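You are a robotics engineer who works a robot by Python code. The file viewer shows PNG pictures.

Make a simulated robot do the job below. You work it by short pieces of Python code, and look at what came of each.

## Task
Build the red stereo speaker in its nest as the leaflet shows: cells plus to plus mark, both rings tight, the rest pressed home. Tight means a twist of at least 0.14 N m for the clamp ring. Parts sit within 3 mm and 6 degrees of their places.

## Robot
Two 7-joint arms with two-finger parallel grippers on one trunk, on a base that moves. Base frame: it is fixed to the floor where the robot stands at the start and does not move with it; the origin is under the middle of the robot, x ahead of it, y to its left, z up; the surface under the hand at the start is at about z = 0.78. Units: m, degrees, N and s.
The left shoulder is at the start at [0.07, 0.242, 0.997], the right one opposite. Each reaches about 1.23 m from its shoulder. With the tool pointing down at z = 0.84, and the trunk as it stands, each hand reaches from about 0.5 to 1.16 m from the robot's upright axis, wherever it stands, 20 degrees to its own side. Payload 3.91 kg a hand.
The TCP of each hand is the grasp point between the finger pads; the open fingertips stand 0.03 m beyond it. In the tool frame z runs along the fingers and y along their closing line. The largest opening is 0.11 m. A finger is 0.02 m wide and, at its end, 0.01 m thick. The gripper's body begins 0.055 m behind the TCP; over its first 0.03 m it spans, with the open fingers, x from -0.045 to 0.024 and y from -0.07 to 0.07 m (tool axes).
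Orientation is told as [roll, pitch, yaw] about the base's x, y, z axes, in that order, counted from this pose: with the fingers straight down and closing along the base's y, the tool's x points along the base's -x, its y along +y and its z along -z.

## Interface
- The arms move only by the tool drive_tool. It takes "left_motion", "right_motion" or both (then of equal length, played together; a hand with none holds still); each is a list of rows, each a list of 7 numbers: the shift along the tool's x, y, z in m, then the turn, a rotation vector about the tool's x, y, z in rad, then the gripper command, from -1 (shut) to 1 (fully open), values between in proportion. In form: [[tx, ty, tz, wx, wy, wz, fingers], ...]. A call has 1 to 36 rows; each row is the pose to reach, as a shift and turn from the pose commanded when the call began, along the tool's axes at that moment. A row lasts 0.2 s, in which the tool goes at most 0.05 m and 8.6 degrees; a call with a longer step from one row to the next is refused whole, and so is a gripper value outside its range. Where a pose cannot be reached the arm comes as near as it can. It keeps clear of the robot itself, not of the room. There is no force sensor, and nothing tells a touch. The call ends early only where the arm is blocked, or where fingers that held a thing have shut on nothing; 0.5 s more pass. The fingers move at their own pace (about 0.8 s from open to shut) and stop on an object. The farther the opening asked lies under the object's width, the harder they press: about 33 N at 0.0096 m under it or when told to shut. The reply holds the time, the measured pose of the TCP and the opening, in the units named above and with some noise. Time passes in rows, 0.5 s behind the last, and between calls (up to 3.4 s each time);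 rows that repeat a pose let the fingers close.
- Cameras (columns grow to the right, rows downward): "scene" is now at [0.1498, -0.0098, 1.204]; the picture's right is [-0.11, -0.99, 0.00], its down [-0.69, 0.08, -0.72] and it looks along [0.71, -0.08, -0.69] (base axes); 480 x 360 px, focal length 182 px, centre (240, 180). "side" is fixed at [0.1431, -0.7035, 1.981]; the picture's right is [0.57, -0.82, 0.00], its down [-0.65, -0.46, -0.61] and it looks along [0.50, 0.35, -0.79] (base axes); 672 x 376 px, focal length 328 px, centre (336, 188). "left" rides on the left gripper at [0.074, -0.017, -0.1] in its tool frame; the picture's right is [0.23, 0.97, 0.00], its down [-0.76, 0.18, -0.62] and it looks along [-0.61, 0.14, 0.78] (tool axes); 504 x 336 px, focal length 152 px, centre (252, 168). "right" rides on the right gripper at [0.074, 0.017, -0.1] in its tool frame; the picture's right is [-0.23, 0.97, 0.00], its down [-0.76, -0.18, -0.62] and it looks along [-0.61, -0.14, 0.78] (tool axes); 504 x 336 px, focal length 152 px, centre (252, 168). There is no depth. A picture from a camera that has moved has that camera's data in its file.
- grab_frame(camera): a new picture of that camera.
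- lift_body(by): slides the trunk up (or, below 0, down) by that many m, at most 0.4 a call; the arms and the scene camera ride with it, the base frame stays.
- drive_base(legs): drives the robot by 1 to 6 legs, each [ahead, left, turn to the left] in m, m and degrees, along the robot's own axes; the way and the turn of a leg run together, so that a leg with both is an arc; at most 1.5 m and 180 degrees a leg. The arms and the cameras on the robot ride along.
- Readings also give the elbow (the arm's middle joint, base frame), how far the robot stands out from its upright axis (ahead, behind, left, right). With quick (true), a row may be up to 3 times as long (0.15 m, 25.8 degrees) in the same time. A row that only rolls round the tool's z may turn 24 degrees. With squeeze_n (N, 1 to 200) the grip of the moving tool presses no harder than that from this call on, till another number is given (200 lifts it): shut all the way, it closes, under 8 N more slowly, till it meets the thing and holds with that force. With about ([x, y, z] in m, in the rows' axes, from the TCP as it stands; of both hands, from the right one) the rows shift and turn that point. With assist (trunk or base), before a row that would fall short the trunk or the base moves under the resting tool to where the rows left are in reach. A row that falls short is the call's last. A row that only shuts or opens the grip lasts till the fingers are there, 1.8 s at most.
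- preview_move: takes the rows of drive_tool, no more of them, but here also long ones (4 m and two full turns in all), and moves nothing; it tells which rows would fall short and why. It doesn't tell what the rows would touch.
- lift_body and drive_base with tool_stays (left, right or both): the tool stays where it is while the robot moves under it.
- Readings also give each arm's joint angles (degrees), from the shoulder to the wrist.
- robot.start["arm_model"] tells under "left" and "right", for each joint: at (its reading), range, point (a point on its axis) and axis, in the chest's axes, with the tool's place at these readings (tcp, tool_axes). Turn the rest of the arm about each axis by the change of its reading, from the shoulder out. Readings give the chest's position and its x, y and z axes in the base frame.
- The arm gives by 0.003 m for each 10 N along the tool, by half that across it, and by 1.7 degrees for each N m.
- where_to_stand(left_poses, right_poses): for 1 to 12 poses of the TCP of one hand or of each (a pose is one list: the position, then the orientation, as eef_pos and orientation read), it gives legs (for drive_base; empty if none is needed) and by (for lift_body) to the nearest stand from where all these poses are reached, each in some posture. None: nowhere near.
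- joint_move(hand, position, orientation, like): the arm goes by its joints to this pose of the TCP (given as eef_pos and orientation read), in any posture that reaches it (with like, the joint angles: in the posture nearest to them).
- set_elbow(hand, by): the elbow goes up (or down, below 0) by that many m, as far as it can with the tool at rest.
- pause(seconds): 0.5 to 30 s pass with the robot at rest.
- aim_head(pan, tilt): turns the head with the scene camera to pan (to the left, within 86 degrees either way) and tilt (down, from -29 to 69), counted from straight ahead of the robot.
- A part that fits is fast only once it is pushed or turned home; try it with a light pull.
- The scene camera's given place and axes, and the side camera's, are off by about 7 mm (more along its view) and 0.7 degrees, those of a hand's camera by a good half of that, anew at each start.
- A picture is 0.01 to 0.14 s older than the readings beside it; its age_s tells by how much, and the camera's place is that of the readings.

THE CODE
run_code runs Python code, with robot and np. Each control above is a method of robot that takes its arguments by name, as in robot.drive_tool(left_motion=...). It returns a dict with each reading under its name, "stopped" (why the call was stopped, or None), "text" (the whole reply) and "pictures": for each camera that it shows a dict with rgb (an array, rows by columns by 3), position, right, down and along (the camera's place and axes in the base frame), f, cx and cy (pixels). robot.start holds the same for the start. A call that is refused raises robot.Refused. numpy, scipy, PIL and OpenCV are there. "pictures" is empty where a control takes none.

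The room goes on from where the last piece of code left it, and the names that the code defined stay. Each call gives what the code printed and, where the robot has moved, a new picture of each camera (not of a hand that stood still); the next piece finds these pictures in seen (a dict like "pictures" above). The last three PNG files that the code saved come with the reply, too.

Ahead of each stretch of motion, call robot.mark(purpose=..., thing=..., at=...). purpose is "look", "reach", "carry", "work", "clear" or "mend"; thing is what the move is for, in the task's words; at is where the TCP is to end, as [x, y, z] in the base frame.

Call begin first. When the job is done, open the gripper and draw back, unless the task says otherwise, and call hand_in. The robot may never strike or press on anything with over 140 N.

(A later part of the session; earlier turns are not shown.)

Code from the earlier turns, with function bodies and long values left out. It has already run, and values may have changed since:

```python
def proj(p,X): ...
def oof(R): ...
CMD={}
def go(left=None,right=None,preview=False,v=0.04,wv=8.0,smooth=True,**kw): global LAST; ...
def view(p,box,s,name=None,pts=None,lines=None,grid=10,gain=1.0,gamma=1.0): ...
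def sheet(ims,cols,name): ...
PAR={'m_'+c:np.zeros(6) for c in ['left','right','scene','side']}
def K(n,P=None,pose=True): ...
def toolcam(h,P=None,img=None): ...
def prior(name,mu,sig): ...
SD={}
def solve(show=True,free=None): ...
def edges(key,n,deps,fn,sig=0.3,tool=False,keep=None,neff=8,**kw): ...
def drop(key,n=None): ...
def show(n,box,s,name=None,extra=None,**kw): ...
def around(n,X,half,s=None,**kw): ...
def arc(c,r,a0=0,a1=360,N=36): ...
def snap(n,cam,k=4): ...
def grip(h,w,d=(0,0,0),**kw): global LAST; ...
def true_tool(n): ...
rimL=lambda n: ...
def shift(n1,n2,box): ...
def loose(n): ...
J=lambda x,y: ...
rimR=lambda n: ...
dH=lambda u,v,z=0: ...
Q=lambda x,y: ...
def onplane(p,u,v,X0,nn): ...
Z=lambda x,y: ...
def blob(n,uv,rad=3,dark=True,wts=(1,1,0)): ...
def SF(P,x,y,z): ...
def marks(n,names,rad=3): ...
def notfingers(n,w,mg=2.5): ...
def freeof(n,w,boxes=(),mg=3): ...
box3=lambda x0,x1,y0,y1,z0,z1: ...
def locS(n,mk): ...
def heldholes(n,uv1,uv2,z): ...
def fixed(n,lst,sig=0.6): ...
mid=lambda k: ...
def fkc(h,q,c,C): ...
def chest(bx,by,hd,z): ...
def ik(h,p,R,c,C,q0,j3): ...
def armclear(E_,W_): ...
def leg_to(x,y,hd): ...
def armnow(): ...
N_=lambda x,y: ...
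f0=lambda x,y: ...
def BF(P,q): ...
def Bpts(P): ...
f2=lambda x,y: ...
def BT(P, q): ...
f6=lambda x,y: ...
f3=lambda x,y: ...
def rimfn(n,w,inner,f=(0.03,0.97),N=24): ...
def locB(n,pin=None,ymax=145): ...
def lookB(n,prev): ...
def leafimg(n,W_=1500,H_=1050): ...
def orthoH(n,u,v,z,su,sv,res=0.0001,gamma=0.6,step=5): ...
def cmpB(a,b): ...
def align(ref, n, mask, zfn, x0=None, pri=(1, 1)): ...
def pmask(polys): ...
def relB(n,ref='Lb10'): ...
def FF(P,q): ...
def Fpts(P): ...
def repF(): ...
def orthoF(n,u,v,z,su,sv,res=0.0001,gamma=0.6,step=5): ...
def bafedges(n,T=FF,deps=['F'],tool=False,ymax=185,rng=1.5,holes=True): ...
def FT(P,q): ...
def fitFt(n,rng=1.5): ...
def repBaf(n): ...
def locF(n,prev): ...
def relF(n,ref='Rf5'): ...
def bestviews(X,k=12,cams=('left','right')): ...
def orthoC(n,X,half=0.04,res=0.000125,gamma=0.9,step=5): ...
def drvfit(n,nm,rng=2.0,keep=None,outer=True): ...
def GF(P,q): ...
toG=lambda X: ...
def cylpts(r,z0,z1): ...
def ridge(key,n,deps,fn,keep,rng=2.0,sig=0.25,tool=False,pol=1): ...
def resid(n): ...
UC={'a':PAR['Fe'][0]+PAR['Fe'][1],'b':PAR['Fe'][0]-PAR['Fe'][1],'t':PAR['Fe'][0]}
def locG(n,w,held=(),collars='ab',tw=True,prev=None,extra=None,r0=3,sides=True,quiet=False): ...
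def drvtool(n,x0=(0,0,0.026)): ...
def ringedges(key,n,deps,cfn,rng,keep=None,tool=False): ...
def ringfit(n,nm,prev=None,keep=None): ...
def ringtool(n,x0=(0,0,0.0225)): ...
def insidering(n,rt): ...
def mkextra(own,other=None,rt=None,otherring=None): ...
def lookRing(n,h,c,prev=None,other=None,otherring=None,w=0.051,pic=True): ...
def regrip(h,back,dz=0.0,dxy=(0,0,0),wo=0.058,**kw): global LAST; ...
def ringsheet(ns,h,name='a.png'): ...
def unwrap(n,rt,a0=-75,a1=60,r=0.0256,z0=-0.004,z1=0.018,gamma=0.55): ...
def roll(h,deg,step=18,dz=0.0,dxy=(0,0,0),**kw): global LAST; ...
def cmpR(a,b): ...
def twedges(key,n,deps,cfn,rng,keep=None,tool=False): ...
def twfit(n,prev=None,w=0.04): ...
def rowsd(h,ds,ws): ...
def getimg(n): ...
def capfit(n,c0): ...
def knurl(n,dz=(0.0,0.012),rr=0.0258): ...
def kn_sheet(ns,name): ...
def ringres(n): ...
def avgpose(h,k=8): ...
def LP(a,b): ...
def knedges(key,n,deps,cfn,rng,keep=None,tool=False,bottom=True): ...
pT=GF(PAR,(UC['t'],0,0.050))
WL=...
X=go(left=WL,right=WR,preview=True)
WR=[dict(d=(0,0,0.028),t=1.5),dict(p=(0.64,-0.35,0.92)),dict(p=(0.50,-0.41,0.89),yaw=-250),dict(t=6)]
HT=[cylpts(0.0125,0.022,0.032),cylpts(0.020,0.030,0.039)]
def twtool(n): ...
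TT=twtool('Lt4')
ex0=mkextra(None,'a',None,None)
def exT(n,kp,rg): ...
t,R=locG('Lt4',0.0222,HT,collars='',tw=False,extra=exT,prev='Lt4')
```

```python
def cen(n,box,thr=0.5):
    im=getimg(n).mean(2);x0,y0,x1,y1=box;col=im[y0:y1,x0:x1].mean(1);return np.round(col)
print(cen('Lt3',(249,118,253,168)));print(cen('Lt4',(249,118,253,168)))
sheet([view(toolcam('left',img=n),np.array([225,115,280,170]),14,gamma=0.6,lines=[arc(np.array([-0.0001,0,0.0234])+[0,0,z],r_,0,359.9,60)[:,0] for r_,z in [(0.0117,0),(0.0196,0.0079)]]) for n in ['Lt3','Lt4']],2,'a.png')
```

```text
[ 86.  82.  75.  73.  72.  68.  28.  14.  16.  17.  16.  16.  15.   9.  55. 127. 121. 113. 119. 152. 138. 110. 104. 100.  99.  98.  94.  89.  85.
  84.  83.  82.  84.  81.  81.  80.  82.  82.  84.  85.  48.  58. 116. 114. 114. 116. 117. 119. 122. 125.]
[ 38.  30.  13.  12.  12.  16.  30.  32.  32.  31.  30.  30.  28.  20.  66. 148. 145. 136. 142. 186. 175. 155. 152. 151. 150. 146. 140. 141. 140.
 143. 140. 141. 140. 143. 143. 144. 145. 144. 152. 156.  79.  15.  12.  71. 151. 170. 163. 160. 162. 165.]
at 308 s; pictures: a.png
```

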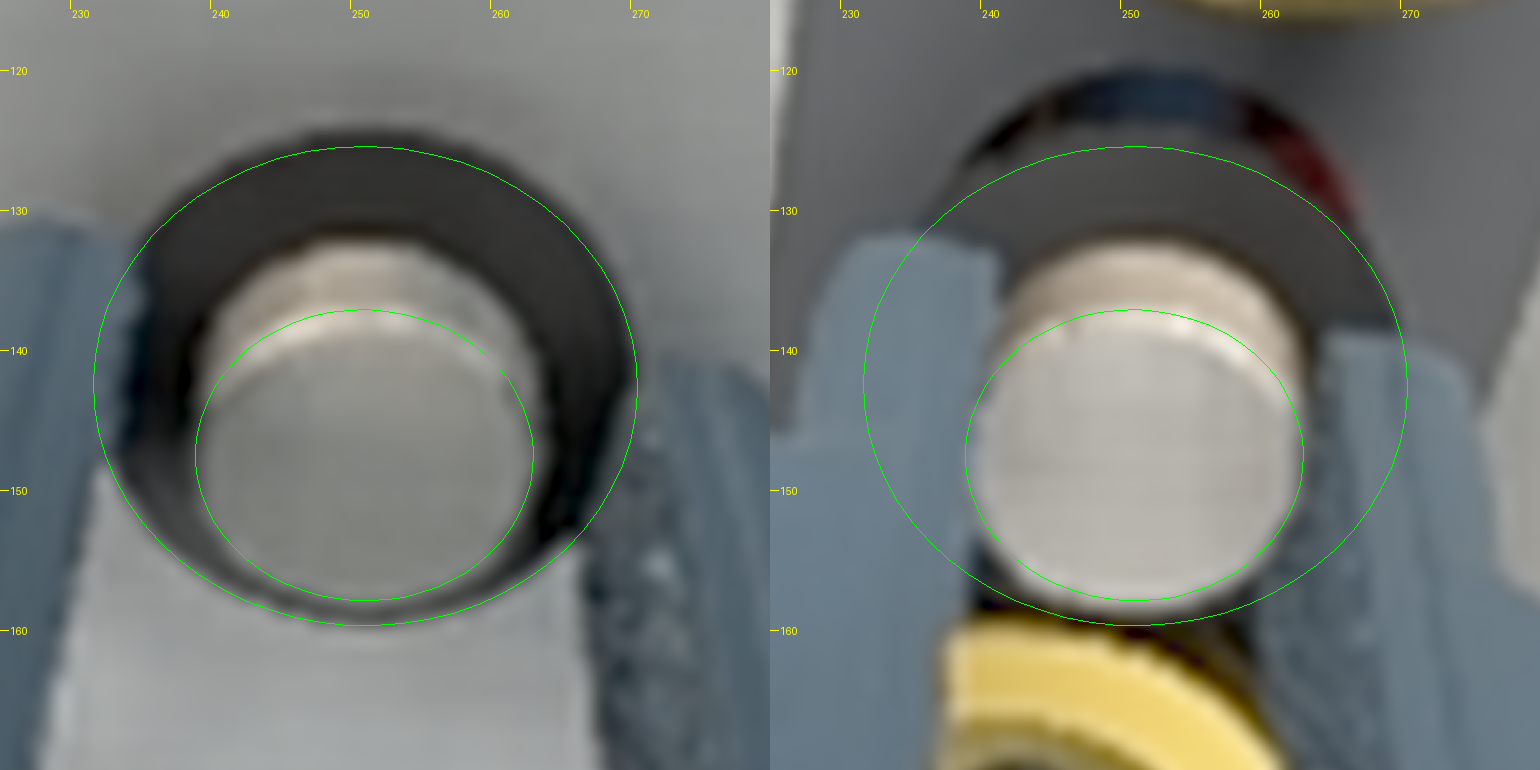

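```python
TT=np.array([0.0002,-0.0001,0.0225]);drop('Tt_')
p1=CMD['left']['p']+dH(0.0002,-0.0005,-0.0158)
robot.mark(purpose='carry',thing='tweeter',at=[float(x) for x in p1])
r=go(left=[dict(d=dH(0.0002,-0.0005,-0.009),t=1.5),dict(p=p1,t=2)],smooth=1)
def lookT(n,prev,w=0.0222,pic=True):
    snap(n,'left',8)
    t,R=locG(n,w,HT,collars='',tw=False,extra=ex0,prev=prev)
    print('tweeter top - hole',np.round((toG(t+R@TT)-[UC['t'],0,0])*1000,2),np.round(np.degrees(R[:2,2]),2))
    print(cen(n,(249,128,253,164)))
    if pic: show(n,np.array([190,40,320,200]),6,'a.png',gamma=0.6)
lookT('Lt5','Lt4');snap('Rp2','right',8)
around('Rp2',GF(PAR,(UC['t'],0,0.01)),30,15,name='b.png',gamma=0.5)
```

```text
left tcp [ 0.6965 -0.2541  0.8784] err mm [-1.1 -0.4  0.6] read err [ 1.4 -0.9  1.3] rot err [-0.09  0.08 -0.35] yaw 86.1 w 0.0222 
   q [65.4, 13.4, -102.9, 92.1, -116.0, 73.2, -7.4] elbow [0.6297, 0.2229, 1.2336] t 309.0
Lt5 e [ 1.5 -0.3  0.3] [ 0.01 -0.14  0.19] +- [0.28 0.28 0.26] {'G_dca': (-0.11, 0.6), 'G_dsa': (0.14, 0.64), 'G_s1': (0.3, 0.22), 'G_s-1': (0.42, 0.34)}
   tcp G [-20.22  -0.04  35.13] true-cmd [0.72 0.46 0.93]
tweeter top - hole [ 1.14  0.09 12.63] [ 0.06 -0.08]
[ 26.  25.  24.  20.  42.  96.  96.  88. 106. 184. 175. 155. 154. 152. 151. 147. 141. 142. 142. 144. 141. 143. 141. 143. 145. 145. 146. 146. 154.
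 157.  80.  17.  10.  12.  12.  11.]
at 309 s; pictures: scene, left, side, a.png, b.png
```

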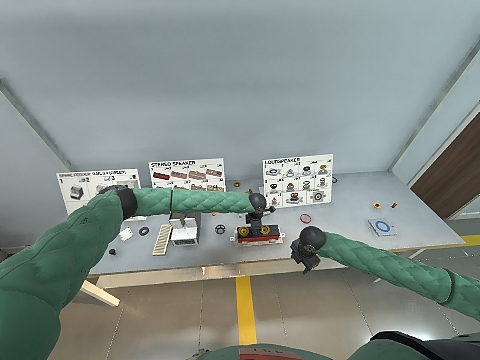

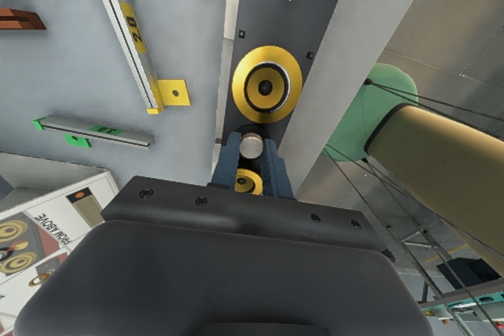

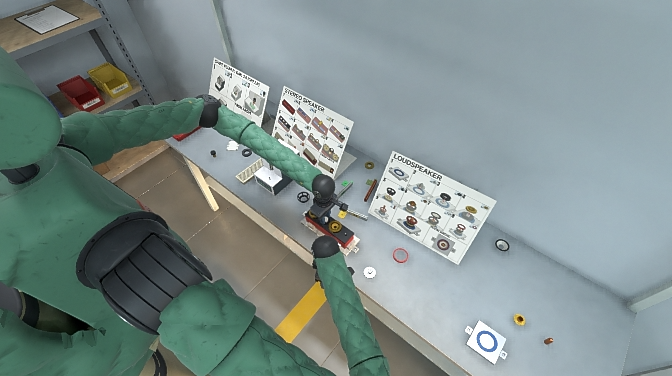

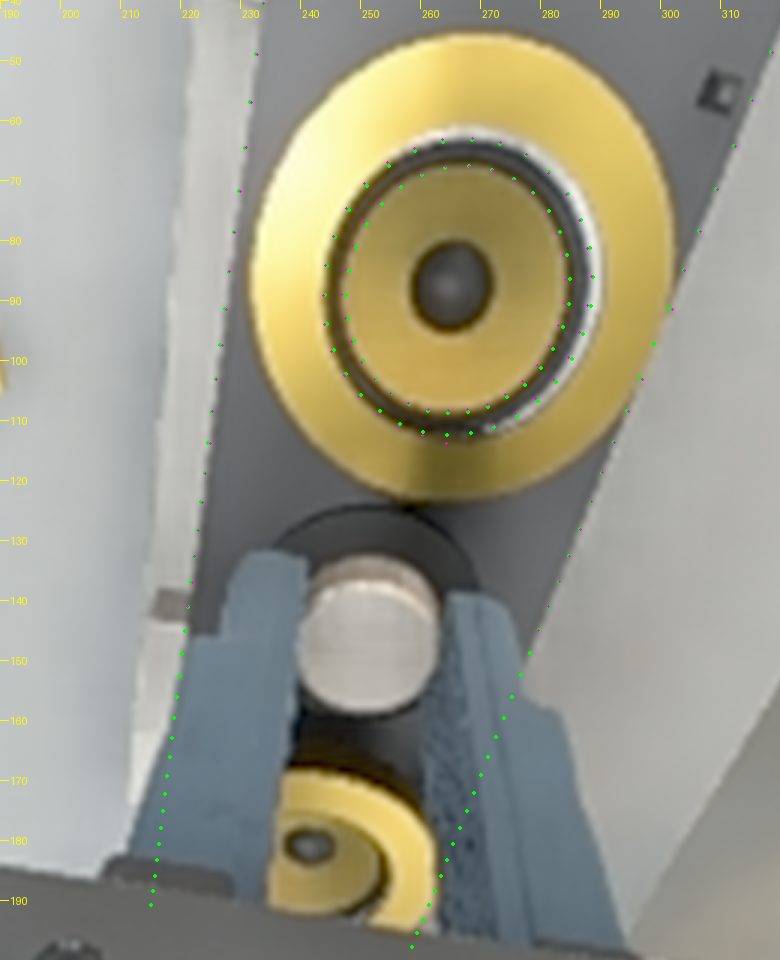

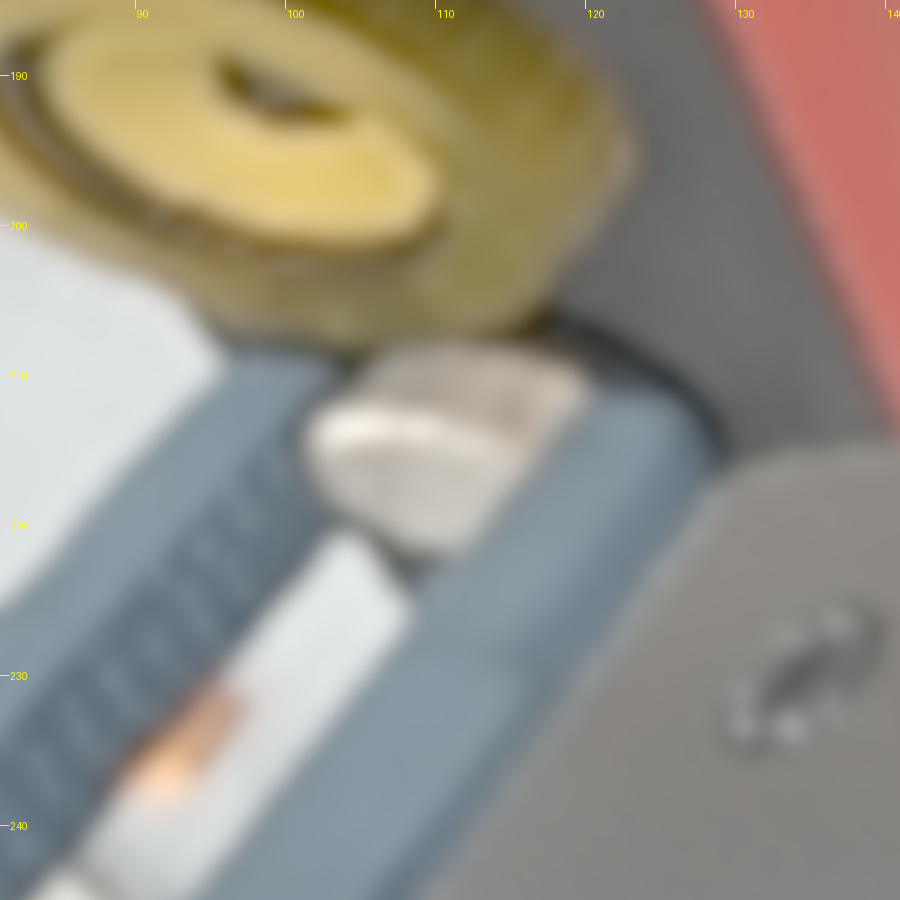

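```python
p1=CMD['left']['p']+dH(0,0,-0.011)
robot.mark(purpose='work',thing='tweeter',at=[float(x) for x in p1])
r=go(left=[dict(p=p1,t=4)],smooth=1)
lookT('Lt6','Lt5');snap('Rp3','right',8)
sheet([around(n,GF(PAR,(UC['t'],0,0.01)),24,15,gamma=0.5) for n in ['Rp2','Rp3']],2,'b.png')
print(shift('Rp2','Rp3',(102,210,116,222)),shift('Rp2','Rp3',(85,185,115,203)))
```

```text
left tcp [ 0.6995 -0.2522  0.8771] err mm [ 1.8  1.4 10.3] read err [ 1.4 -0.2 10.5] rot err [ 0.02 -0.04 -0.08] yaw 86.1 w 0.0223 
   q [65.2, 13.2, -102.9, 91.5, -116.0, 73.2, -7.4] elbow [0.631, 0.2209, 1.2285] t 310.4
Lt6 e [2.  0.  0.5] [ 0.   -0.01  0.01] +- [0.3  0.29 0.41] {'G_dca': (0.5, 1.45), 'G_dsa': (-0.95, 1.74), 'G_s1': (0.03, 0.86)}
   tcp G [-22.65   3.23  33.99] true-cmd [-1.72  3.73 10.79]
tweeter top - hole [-1.33  3.35 11.49] [0.05 0.02]
[ 26.  25.  24.  24.  19.  37.  85.  82.  70. 112. 221. 191. 148. 144. 145. 142. 139. 139. 138. 140. 138. 138. 137. 140. 140. 140. 142. 144. 146.
 150. 156.  80.  20.   9.  10.  11.]
(-0.28, -0.11, 0.99) (-0.41, -0.12, 1.0)
at 310 s; pictures: scene, side, a.png, b.png
```

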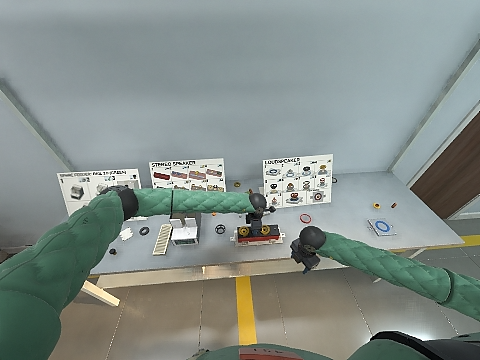

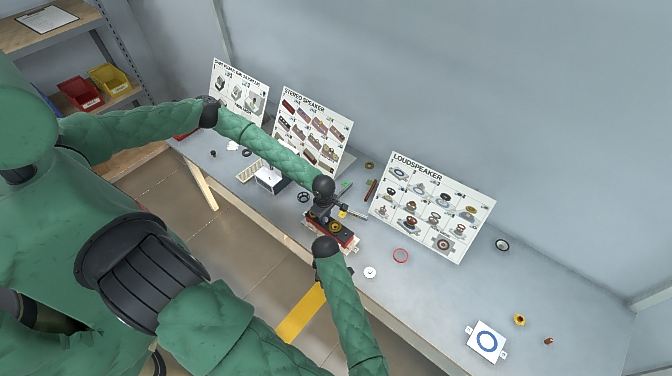

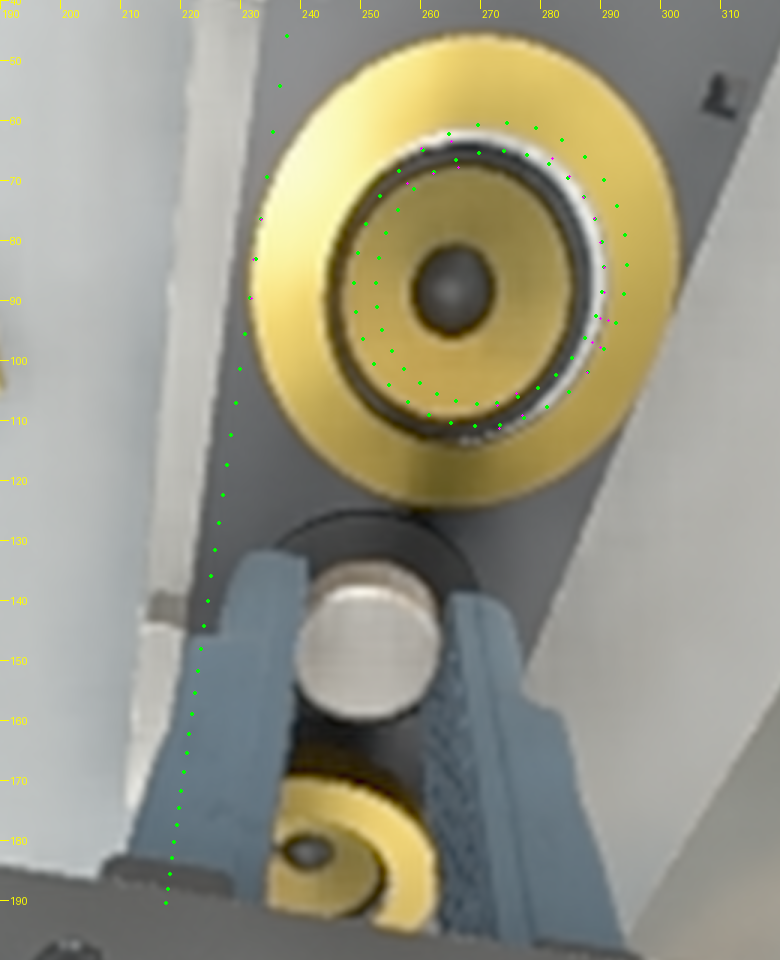

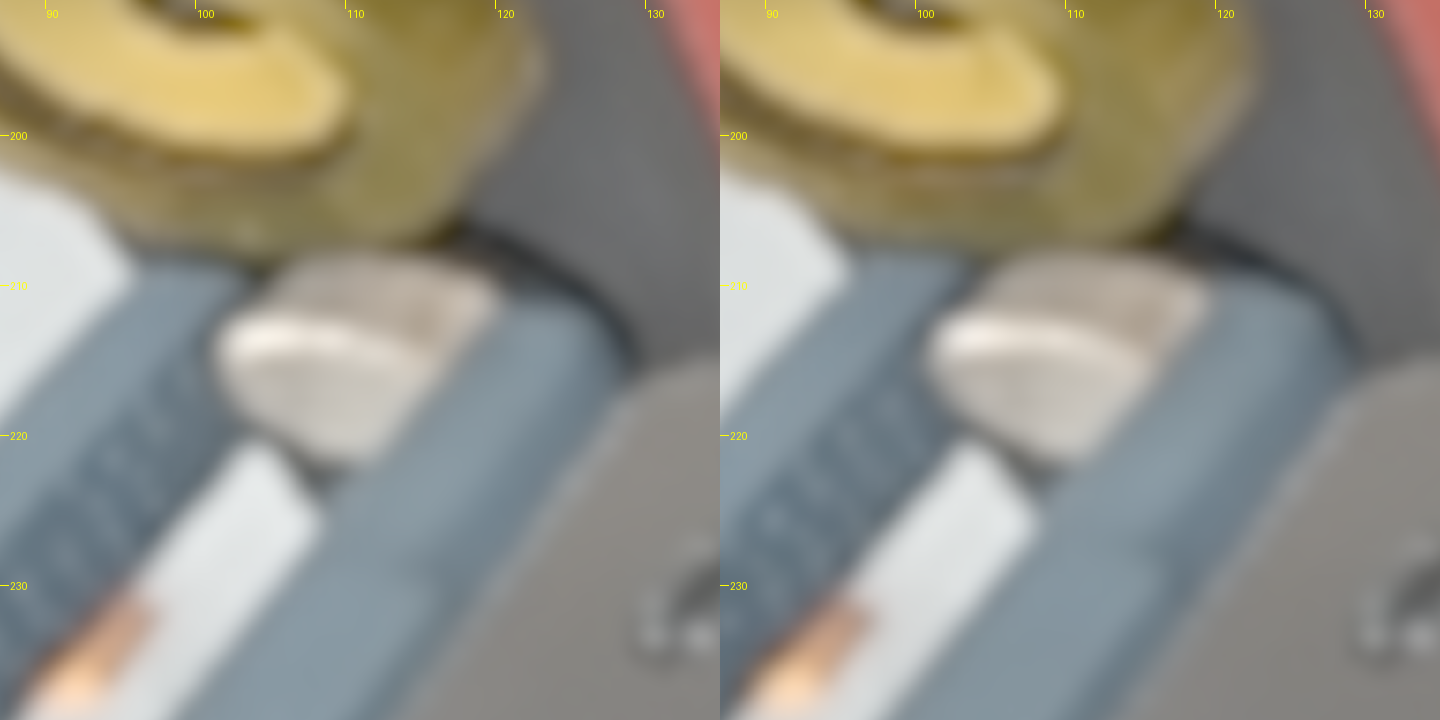

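```python
print([(float(a),b,c) for a,b,c in bestviews(PAR['tw'][:3],16)])
ns=[b for a,b,c in bestviews(PAR['tw'][:3],30) if c>45][:6]
def twlines(c,zs=((0.0117,0),(0.0196,0.009),(0.0165,0.0155))): return [arc(np.array(c[:3])-[0,0,z],r_,0,359.9,60)[:,0] for r_,z in zs]
sheet([view(K(n),np.r_[proj(K(n),PAR['tw'][:3]-[0,0,0.008])-25,proj(K(n),PAR['tw'][:3]-[0,0,0.008])+25].astype(int),12,gamma=0.45) for n in ns],3,'a.png');print(ns)
sheet([view(K(n),np.array([88,198,134,232]),14,gamma=0.6,gain=2.5) for n in ['Rp1','Rp2','Rp3']],3,'b.png')
```

```text
[(1.03, 'Lt3', 31), (1.03, 'Lt2', 31), (0.84, 'Lt1', 24), (0.63, 'L15', 68), (0.6, 'L22', 13), (0.56, 'L7', 63), (0.51, 'Rr9', 66), (0.5, 'Rr7', 66), (0.5, 'Rr6', 66), (0.5, 'Rr5', 66), (0.5, 'Rr14', 67), (0.49, 'Rr4', 65), (0.49, 'Rr13', 67), (0.49, 'Rr12', 67), (0.49, 'Lr2', 77), (0.49, 'Lb5', 34)]
['L15', 'L7', 'Rr9', 'Rr7', 'Rr6', 'Rr5']
at 310 s; pictures: a.png, b.png
```

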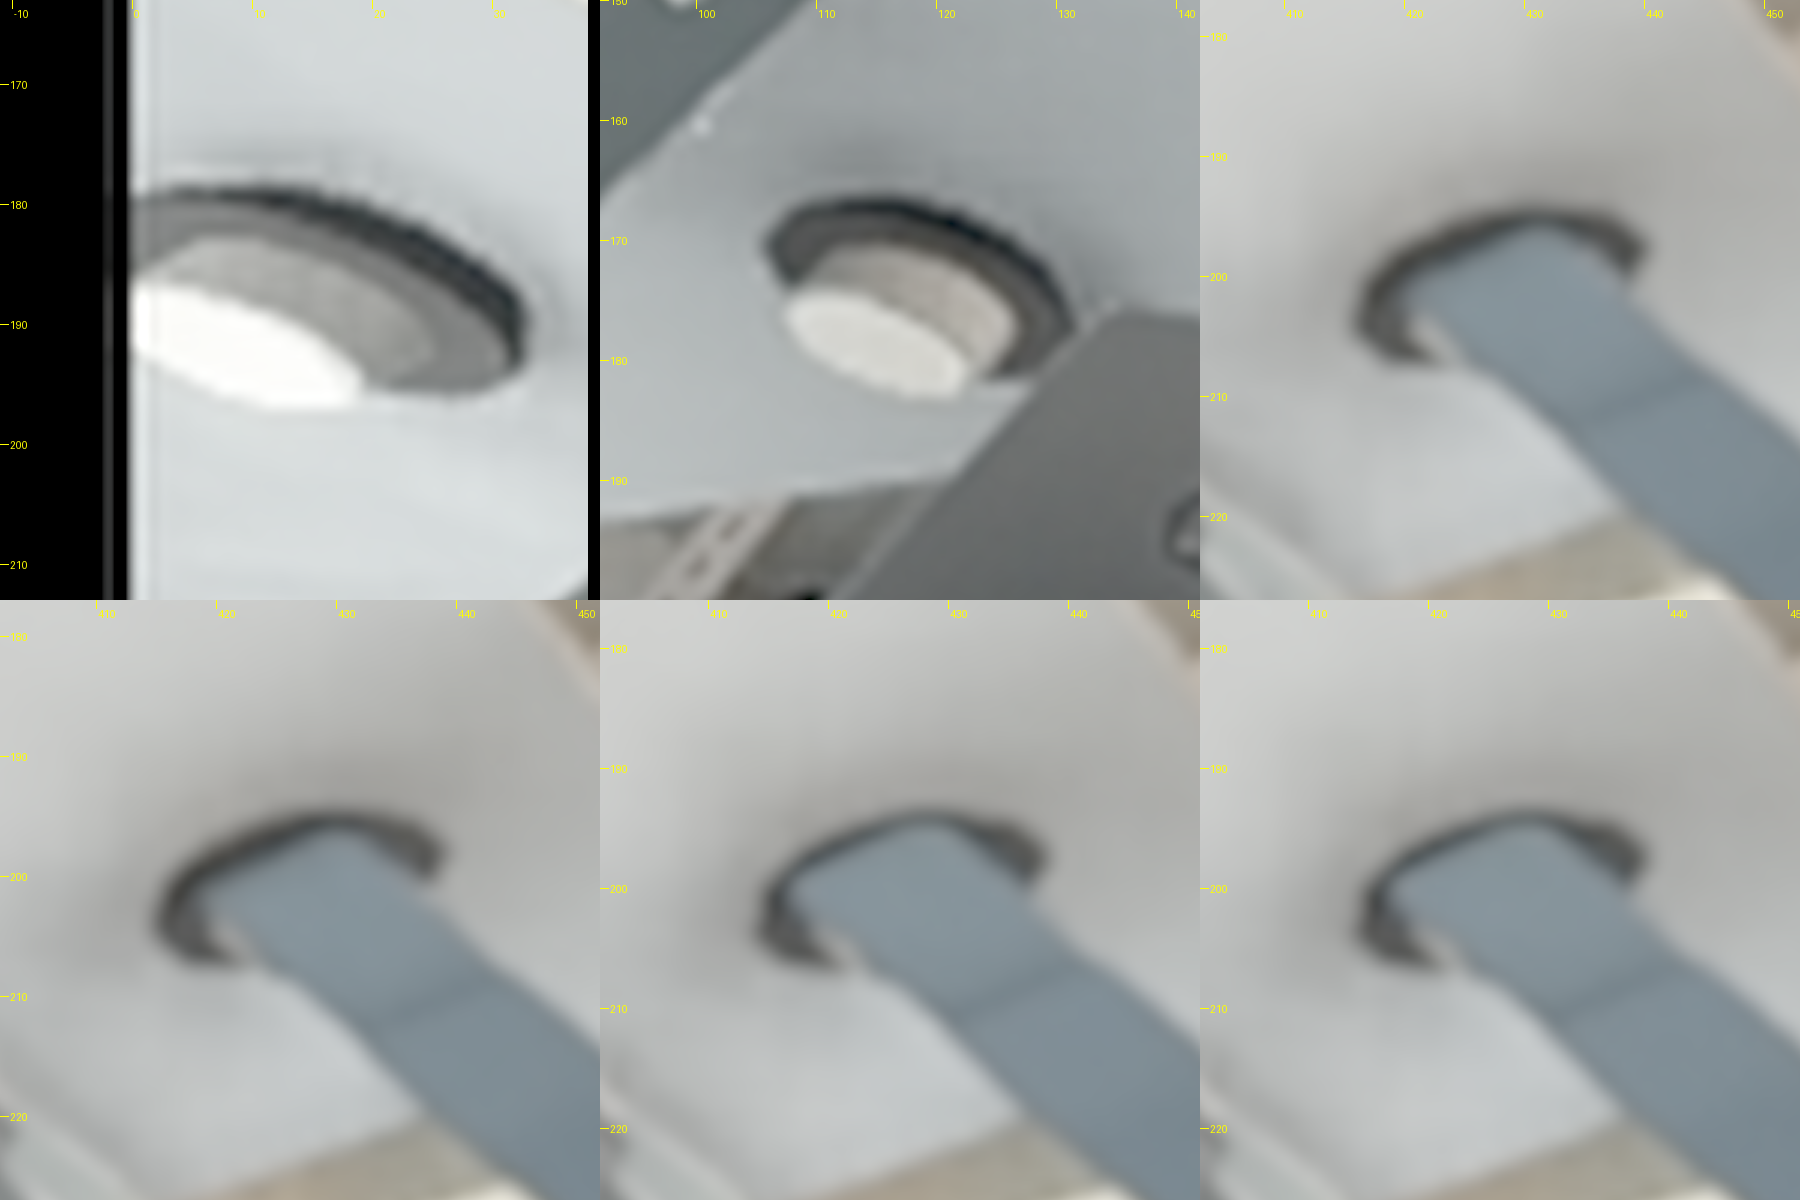

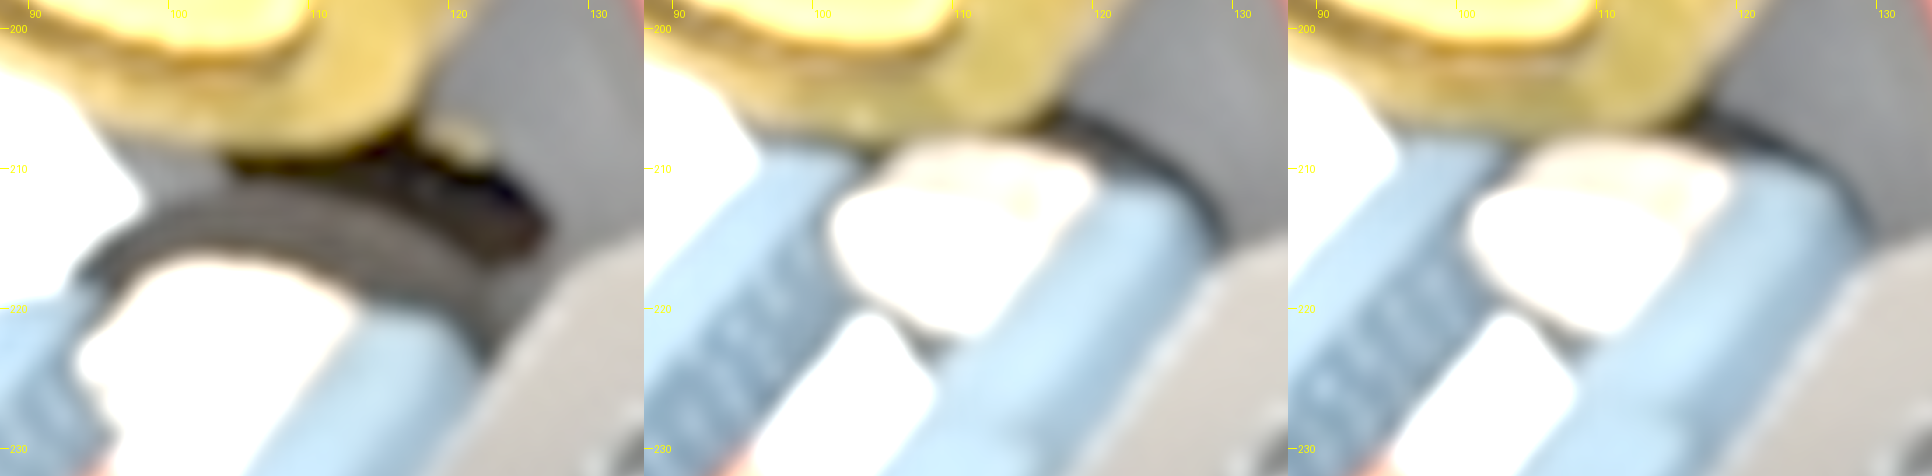

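```python
p1=CMD['left']['p']+dH(0,0,0.0125)
robot.mark(purpose='work',thing='tweeter',at=[float(x) for x in p1])
r=go(left=[dict(p=p1,t=3)],smooth=1)
snap('Lt7','left',8);snap('Rp4','right',8)
sheet([view(K(n),np.array([30,80,170,240]),6,gamma=0.6) for n in ['Rp3','Rp4']],2,'b.png')
for a,b in [('Rp2','Rp3'),('Rp2','Rp4')]: print('boss',shift(a,b,(102,210,116,222)),'ring',shift(a,b,(85,185,115,203)),'nest',shift(a,b,(88,86,116,110)),'rail',shift(a,b,(20,135,50,165)))
mR=pmask([[(232,45),(305,45),(305,120),(232,120)]]);mT=pmask([[(30,0),(200,0),(200,160),(30,160)]])
for n in ['Lt6','Lt7']: print(n,'vs ring',align('Lt5',n,mR,0.855),'vs table',align('Lt5',n,mT,0.785))
print(cen('Lt7',(249,128,253,164)))
```

```text
left tcp [ 0.6988 -0.2517  0.8776] err mm [ 1.2  2.  -1.7] read err [ 1.8 -0.3 -1.7] rot err [0.   0.14 0.11] yaw 86.1 w 0.0226 
   q [65.3, 13.4, -102.9, 92.0, -116.0, 73.3, -7.1] elbow [0.6312, 0.2208, 1.2319] t 311.3
boss (-0.28, -0.11, 0.99) ring (-0.41, -0.12, 1.0) nest (-0.34, -0.21, 0.98) rail (-0.46, -0.16, 0.99)
boss (0.3, 0.14, 0.97) ring (-0.2, 0.24, 0.99) nest (0.34, 0.18, 0.95) rail (0.19, 0.26, 0.99)
Lt6 vs ring (array([ 0.2772, -0.297 , -1.456 ]), array([ 0.29  , -0.0907,  0.4485])) vs table (array([ 0.4774, -0.0464, -0.465 ]), array([0.1056, 0.2286, 0.2752]))
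Lt7 vs ring (array([ 0.2921, -0.6001, -1.3578]), array([ 0.3306, -0.6456,  0.4383])) vs table (array([0.4556, 0.2397, 0.4823]), array([-0.009 ,  0.4255,  0.3915]))
[ 26.  25.  24.  23.  18.  39.  87.  84.  73. 110. 213. 187. 152. 149. 150. 147. 144. 143. 143. 145. 143. 145. 144. 147. 146. 147. 148. 150. 152.
 156. 161.  83.  22.   9.  10.  10.]
at 311 s; pictures: scene, side, b.png
```

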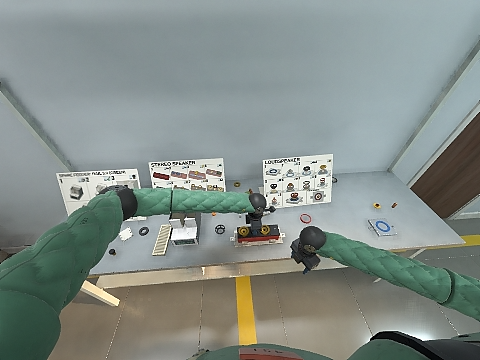

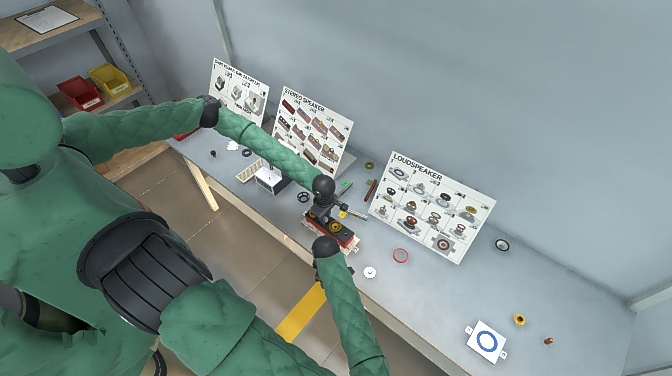

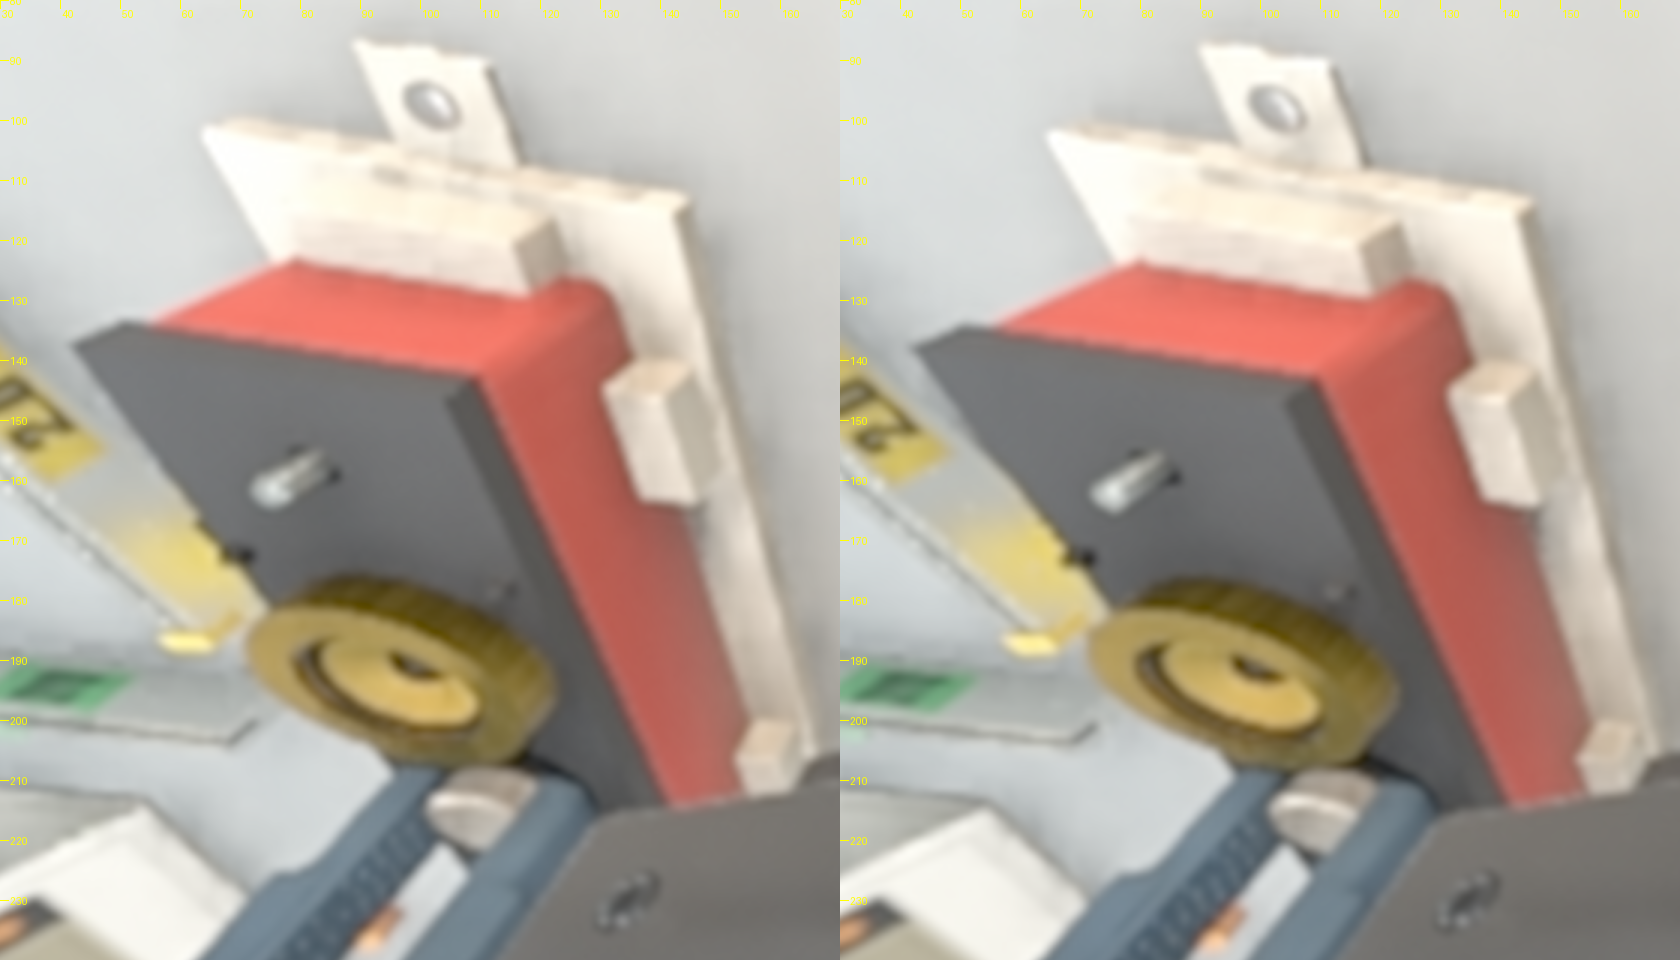

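```python
p1=CMD['left']['p']+dH(0,0,0.002)
robot.mark(purpose='work',thing='tweeter',at=[float(x) for x in p1])
r=go(left=[dict(p=p1,t=1)],smooth=0.01)
snap('Lt8','left',8);snap('Rp5','right',8)
sheet([view(K(n),np.array([30,80,170,240]),6,gamma=0.6) for n in ['Rp4','Rp5']],2,'b.png')
for a,b in [('Rp2','Rp5')]: print('boss',shift(a,b,(102,210,116,222)),'ring',shift(a,b,(85,185,115,203)),'shaft',shift(a,b,(68,152,90,168)),'nest',shift(a,b,(88,86,116,110)),'rail',shift(a,b,(20,135,50,165)))
for n in ['Lt8']: print(n,'vs ring',align('Lt5',n,mR,0.855),'vs table',align('Lt5',n,mT,0.785))
print(cen('Lt8',(249,128,253,164)))
print('ring b',shift('Lt6','Lt8',(238,168,260,192)),'ring a',shift('Lt6','Lt8',(240,60,295,120)),'boss',shift('Lt6','Lt8',(242,130,260,162)))
```

```text
left tcp [ 0.6975 -0.2533  0.8804] err mm [-0.2  0.3 -0.9] read err [ 0.7 -0.7 -1.8] rot err [0.05 0.21 0.2 ] yaw 86.1 w 0.0226 
   q [65.4, 13.3, -102.8, 92.1, -115.9, 73.5, -6.9] elbow [0.6332, 0.2212, 1.2322] t 312.0
boss (-1.04, 1.22, 0.88) ring (-1.78, 1.15, 0.98) shaft (-2.69, 1.15, 0.99) nest (0.21, -0.04, 0.99) rail (-0.19, -0.03, 0.94)
Lt8 vs ring (array([ 0.3525, -0.3028, -1.1869]), array([ 0.5185, -0.4213,  0.2142])) vs table (array([-0.1111,  0.2937,  1.1557]), array([-0.0493,  0.0999,  0.3332]))
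[ 26.  25.  24.  24.  18.  42.  95.  91.  80. 114. 216. 188. 154. 151. 152. 149. 146. 145. 144. 146. 144. 146. 145. 148. 148. 148. 150. 151. 154.
 157. 163.  84.  21.  11.  10.  11.]
ring b (0.08, -0.01, 1.0) ring a (-0.11, -0.05, 1.0) boss (-0.04, 0.0, 1.0)
at 312 s; pictures: scene, side, b.png
```

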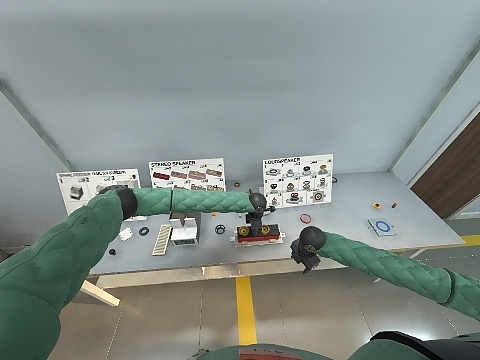

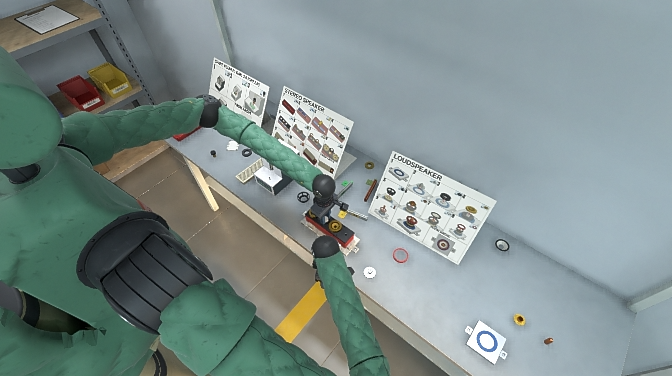

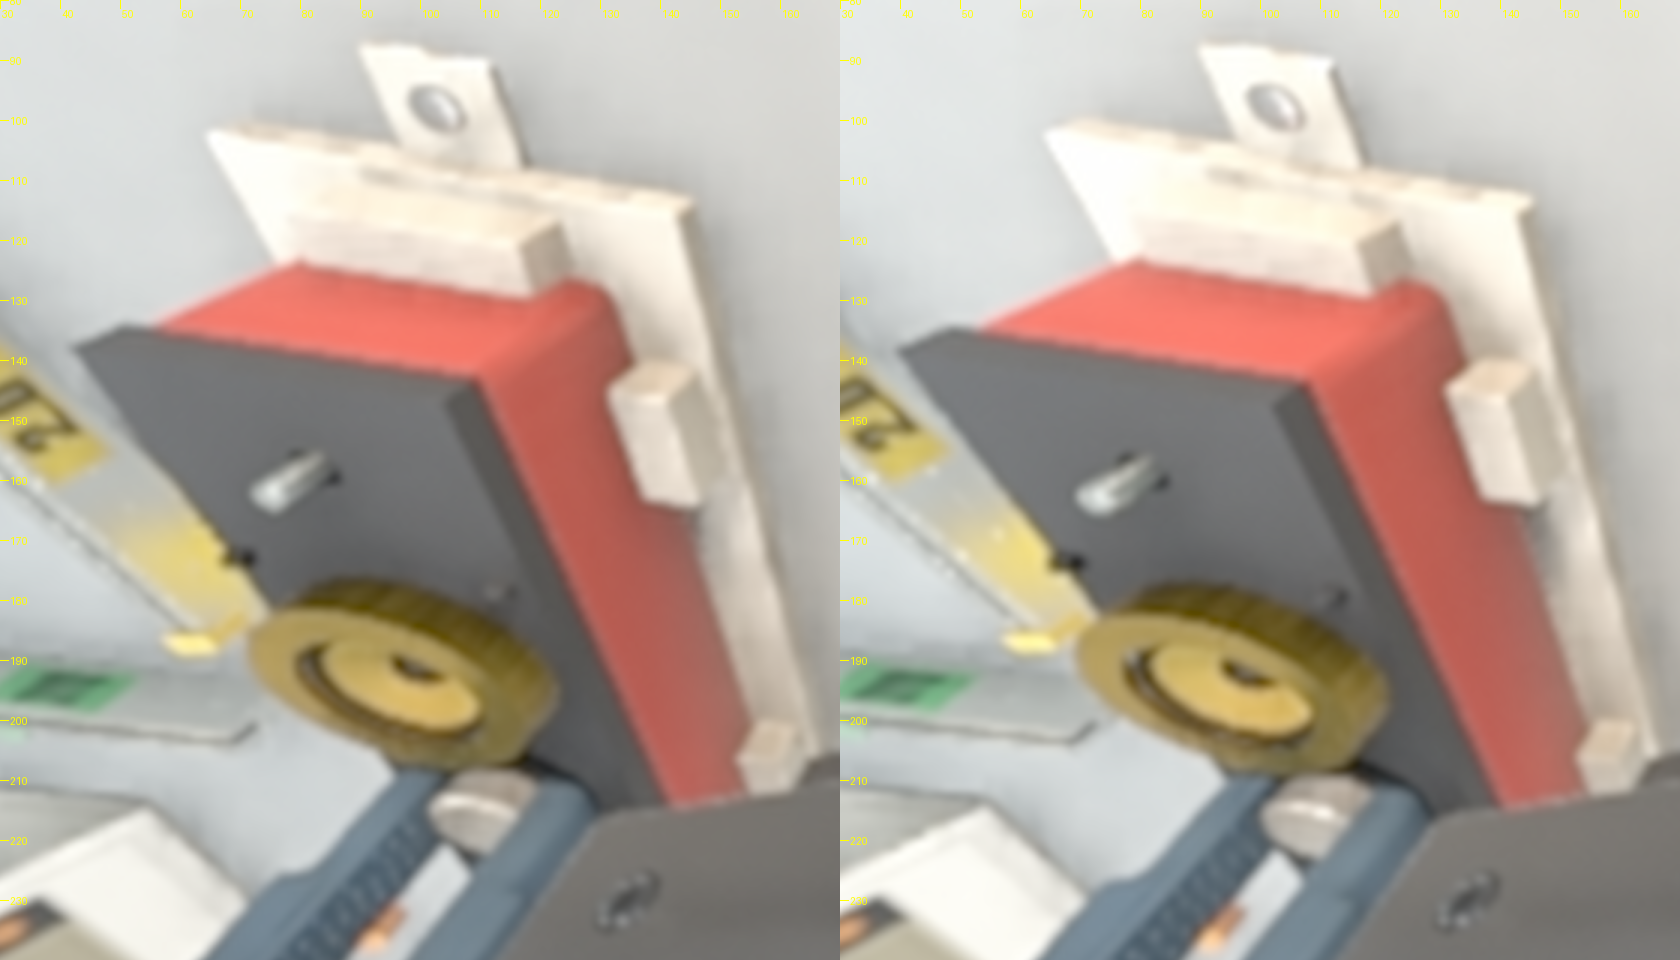

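```python
gc=np.array([0.757,0.222,0.798]);print([(float(a),b,c) for a,b,c in bestviews(gc,14)])
ns=[b for a,b,c in bestviews(gc,6)]
view(K(ns[0]),np.array([0,0,504,336]),3.5,'a.png',grid=20,gamma=0.8);view(K(ns[1]),np.array([0,0,504,336]),3.5,'b.png',grid=20,gamma=0.8)
snap('sc_g','scene',8);snap('sd_g','side',8)
sheet([around('sc_g',np.array([0.77,0.17,0.82]),36,12),around('sd_g',np.array([0.77,0.17,0.82]),36,12)],2,'c.png')
```

```text
[(1.08, 'L2', 41), (0.76, 'L17', 65), (0.76, 'L16', 65), (0.68, 'Lr3', 73), (0.68, 'Lr2', 73), (0.58, 'Lr1', 66), (0.55, 'L6', 70), (0.51, 'Lb5', 17), (0.5, 'Lr7', 68), (0.47, 'l1', 20), (0.47, 'l0', 20), (0.47, 'L22', 20), (0.38, 'Rr9', 72), (0.38, 'Rr7', 72)]
at 312 s; pictures: a.png, b.png, c.png
```

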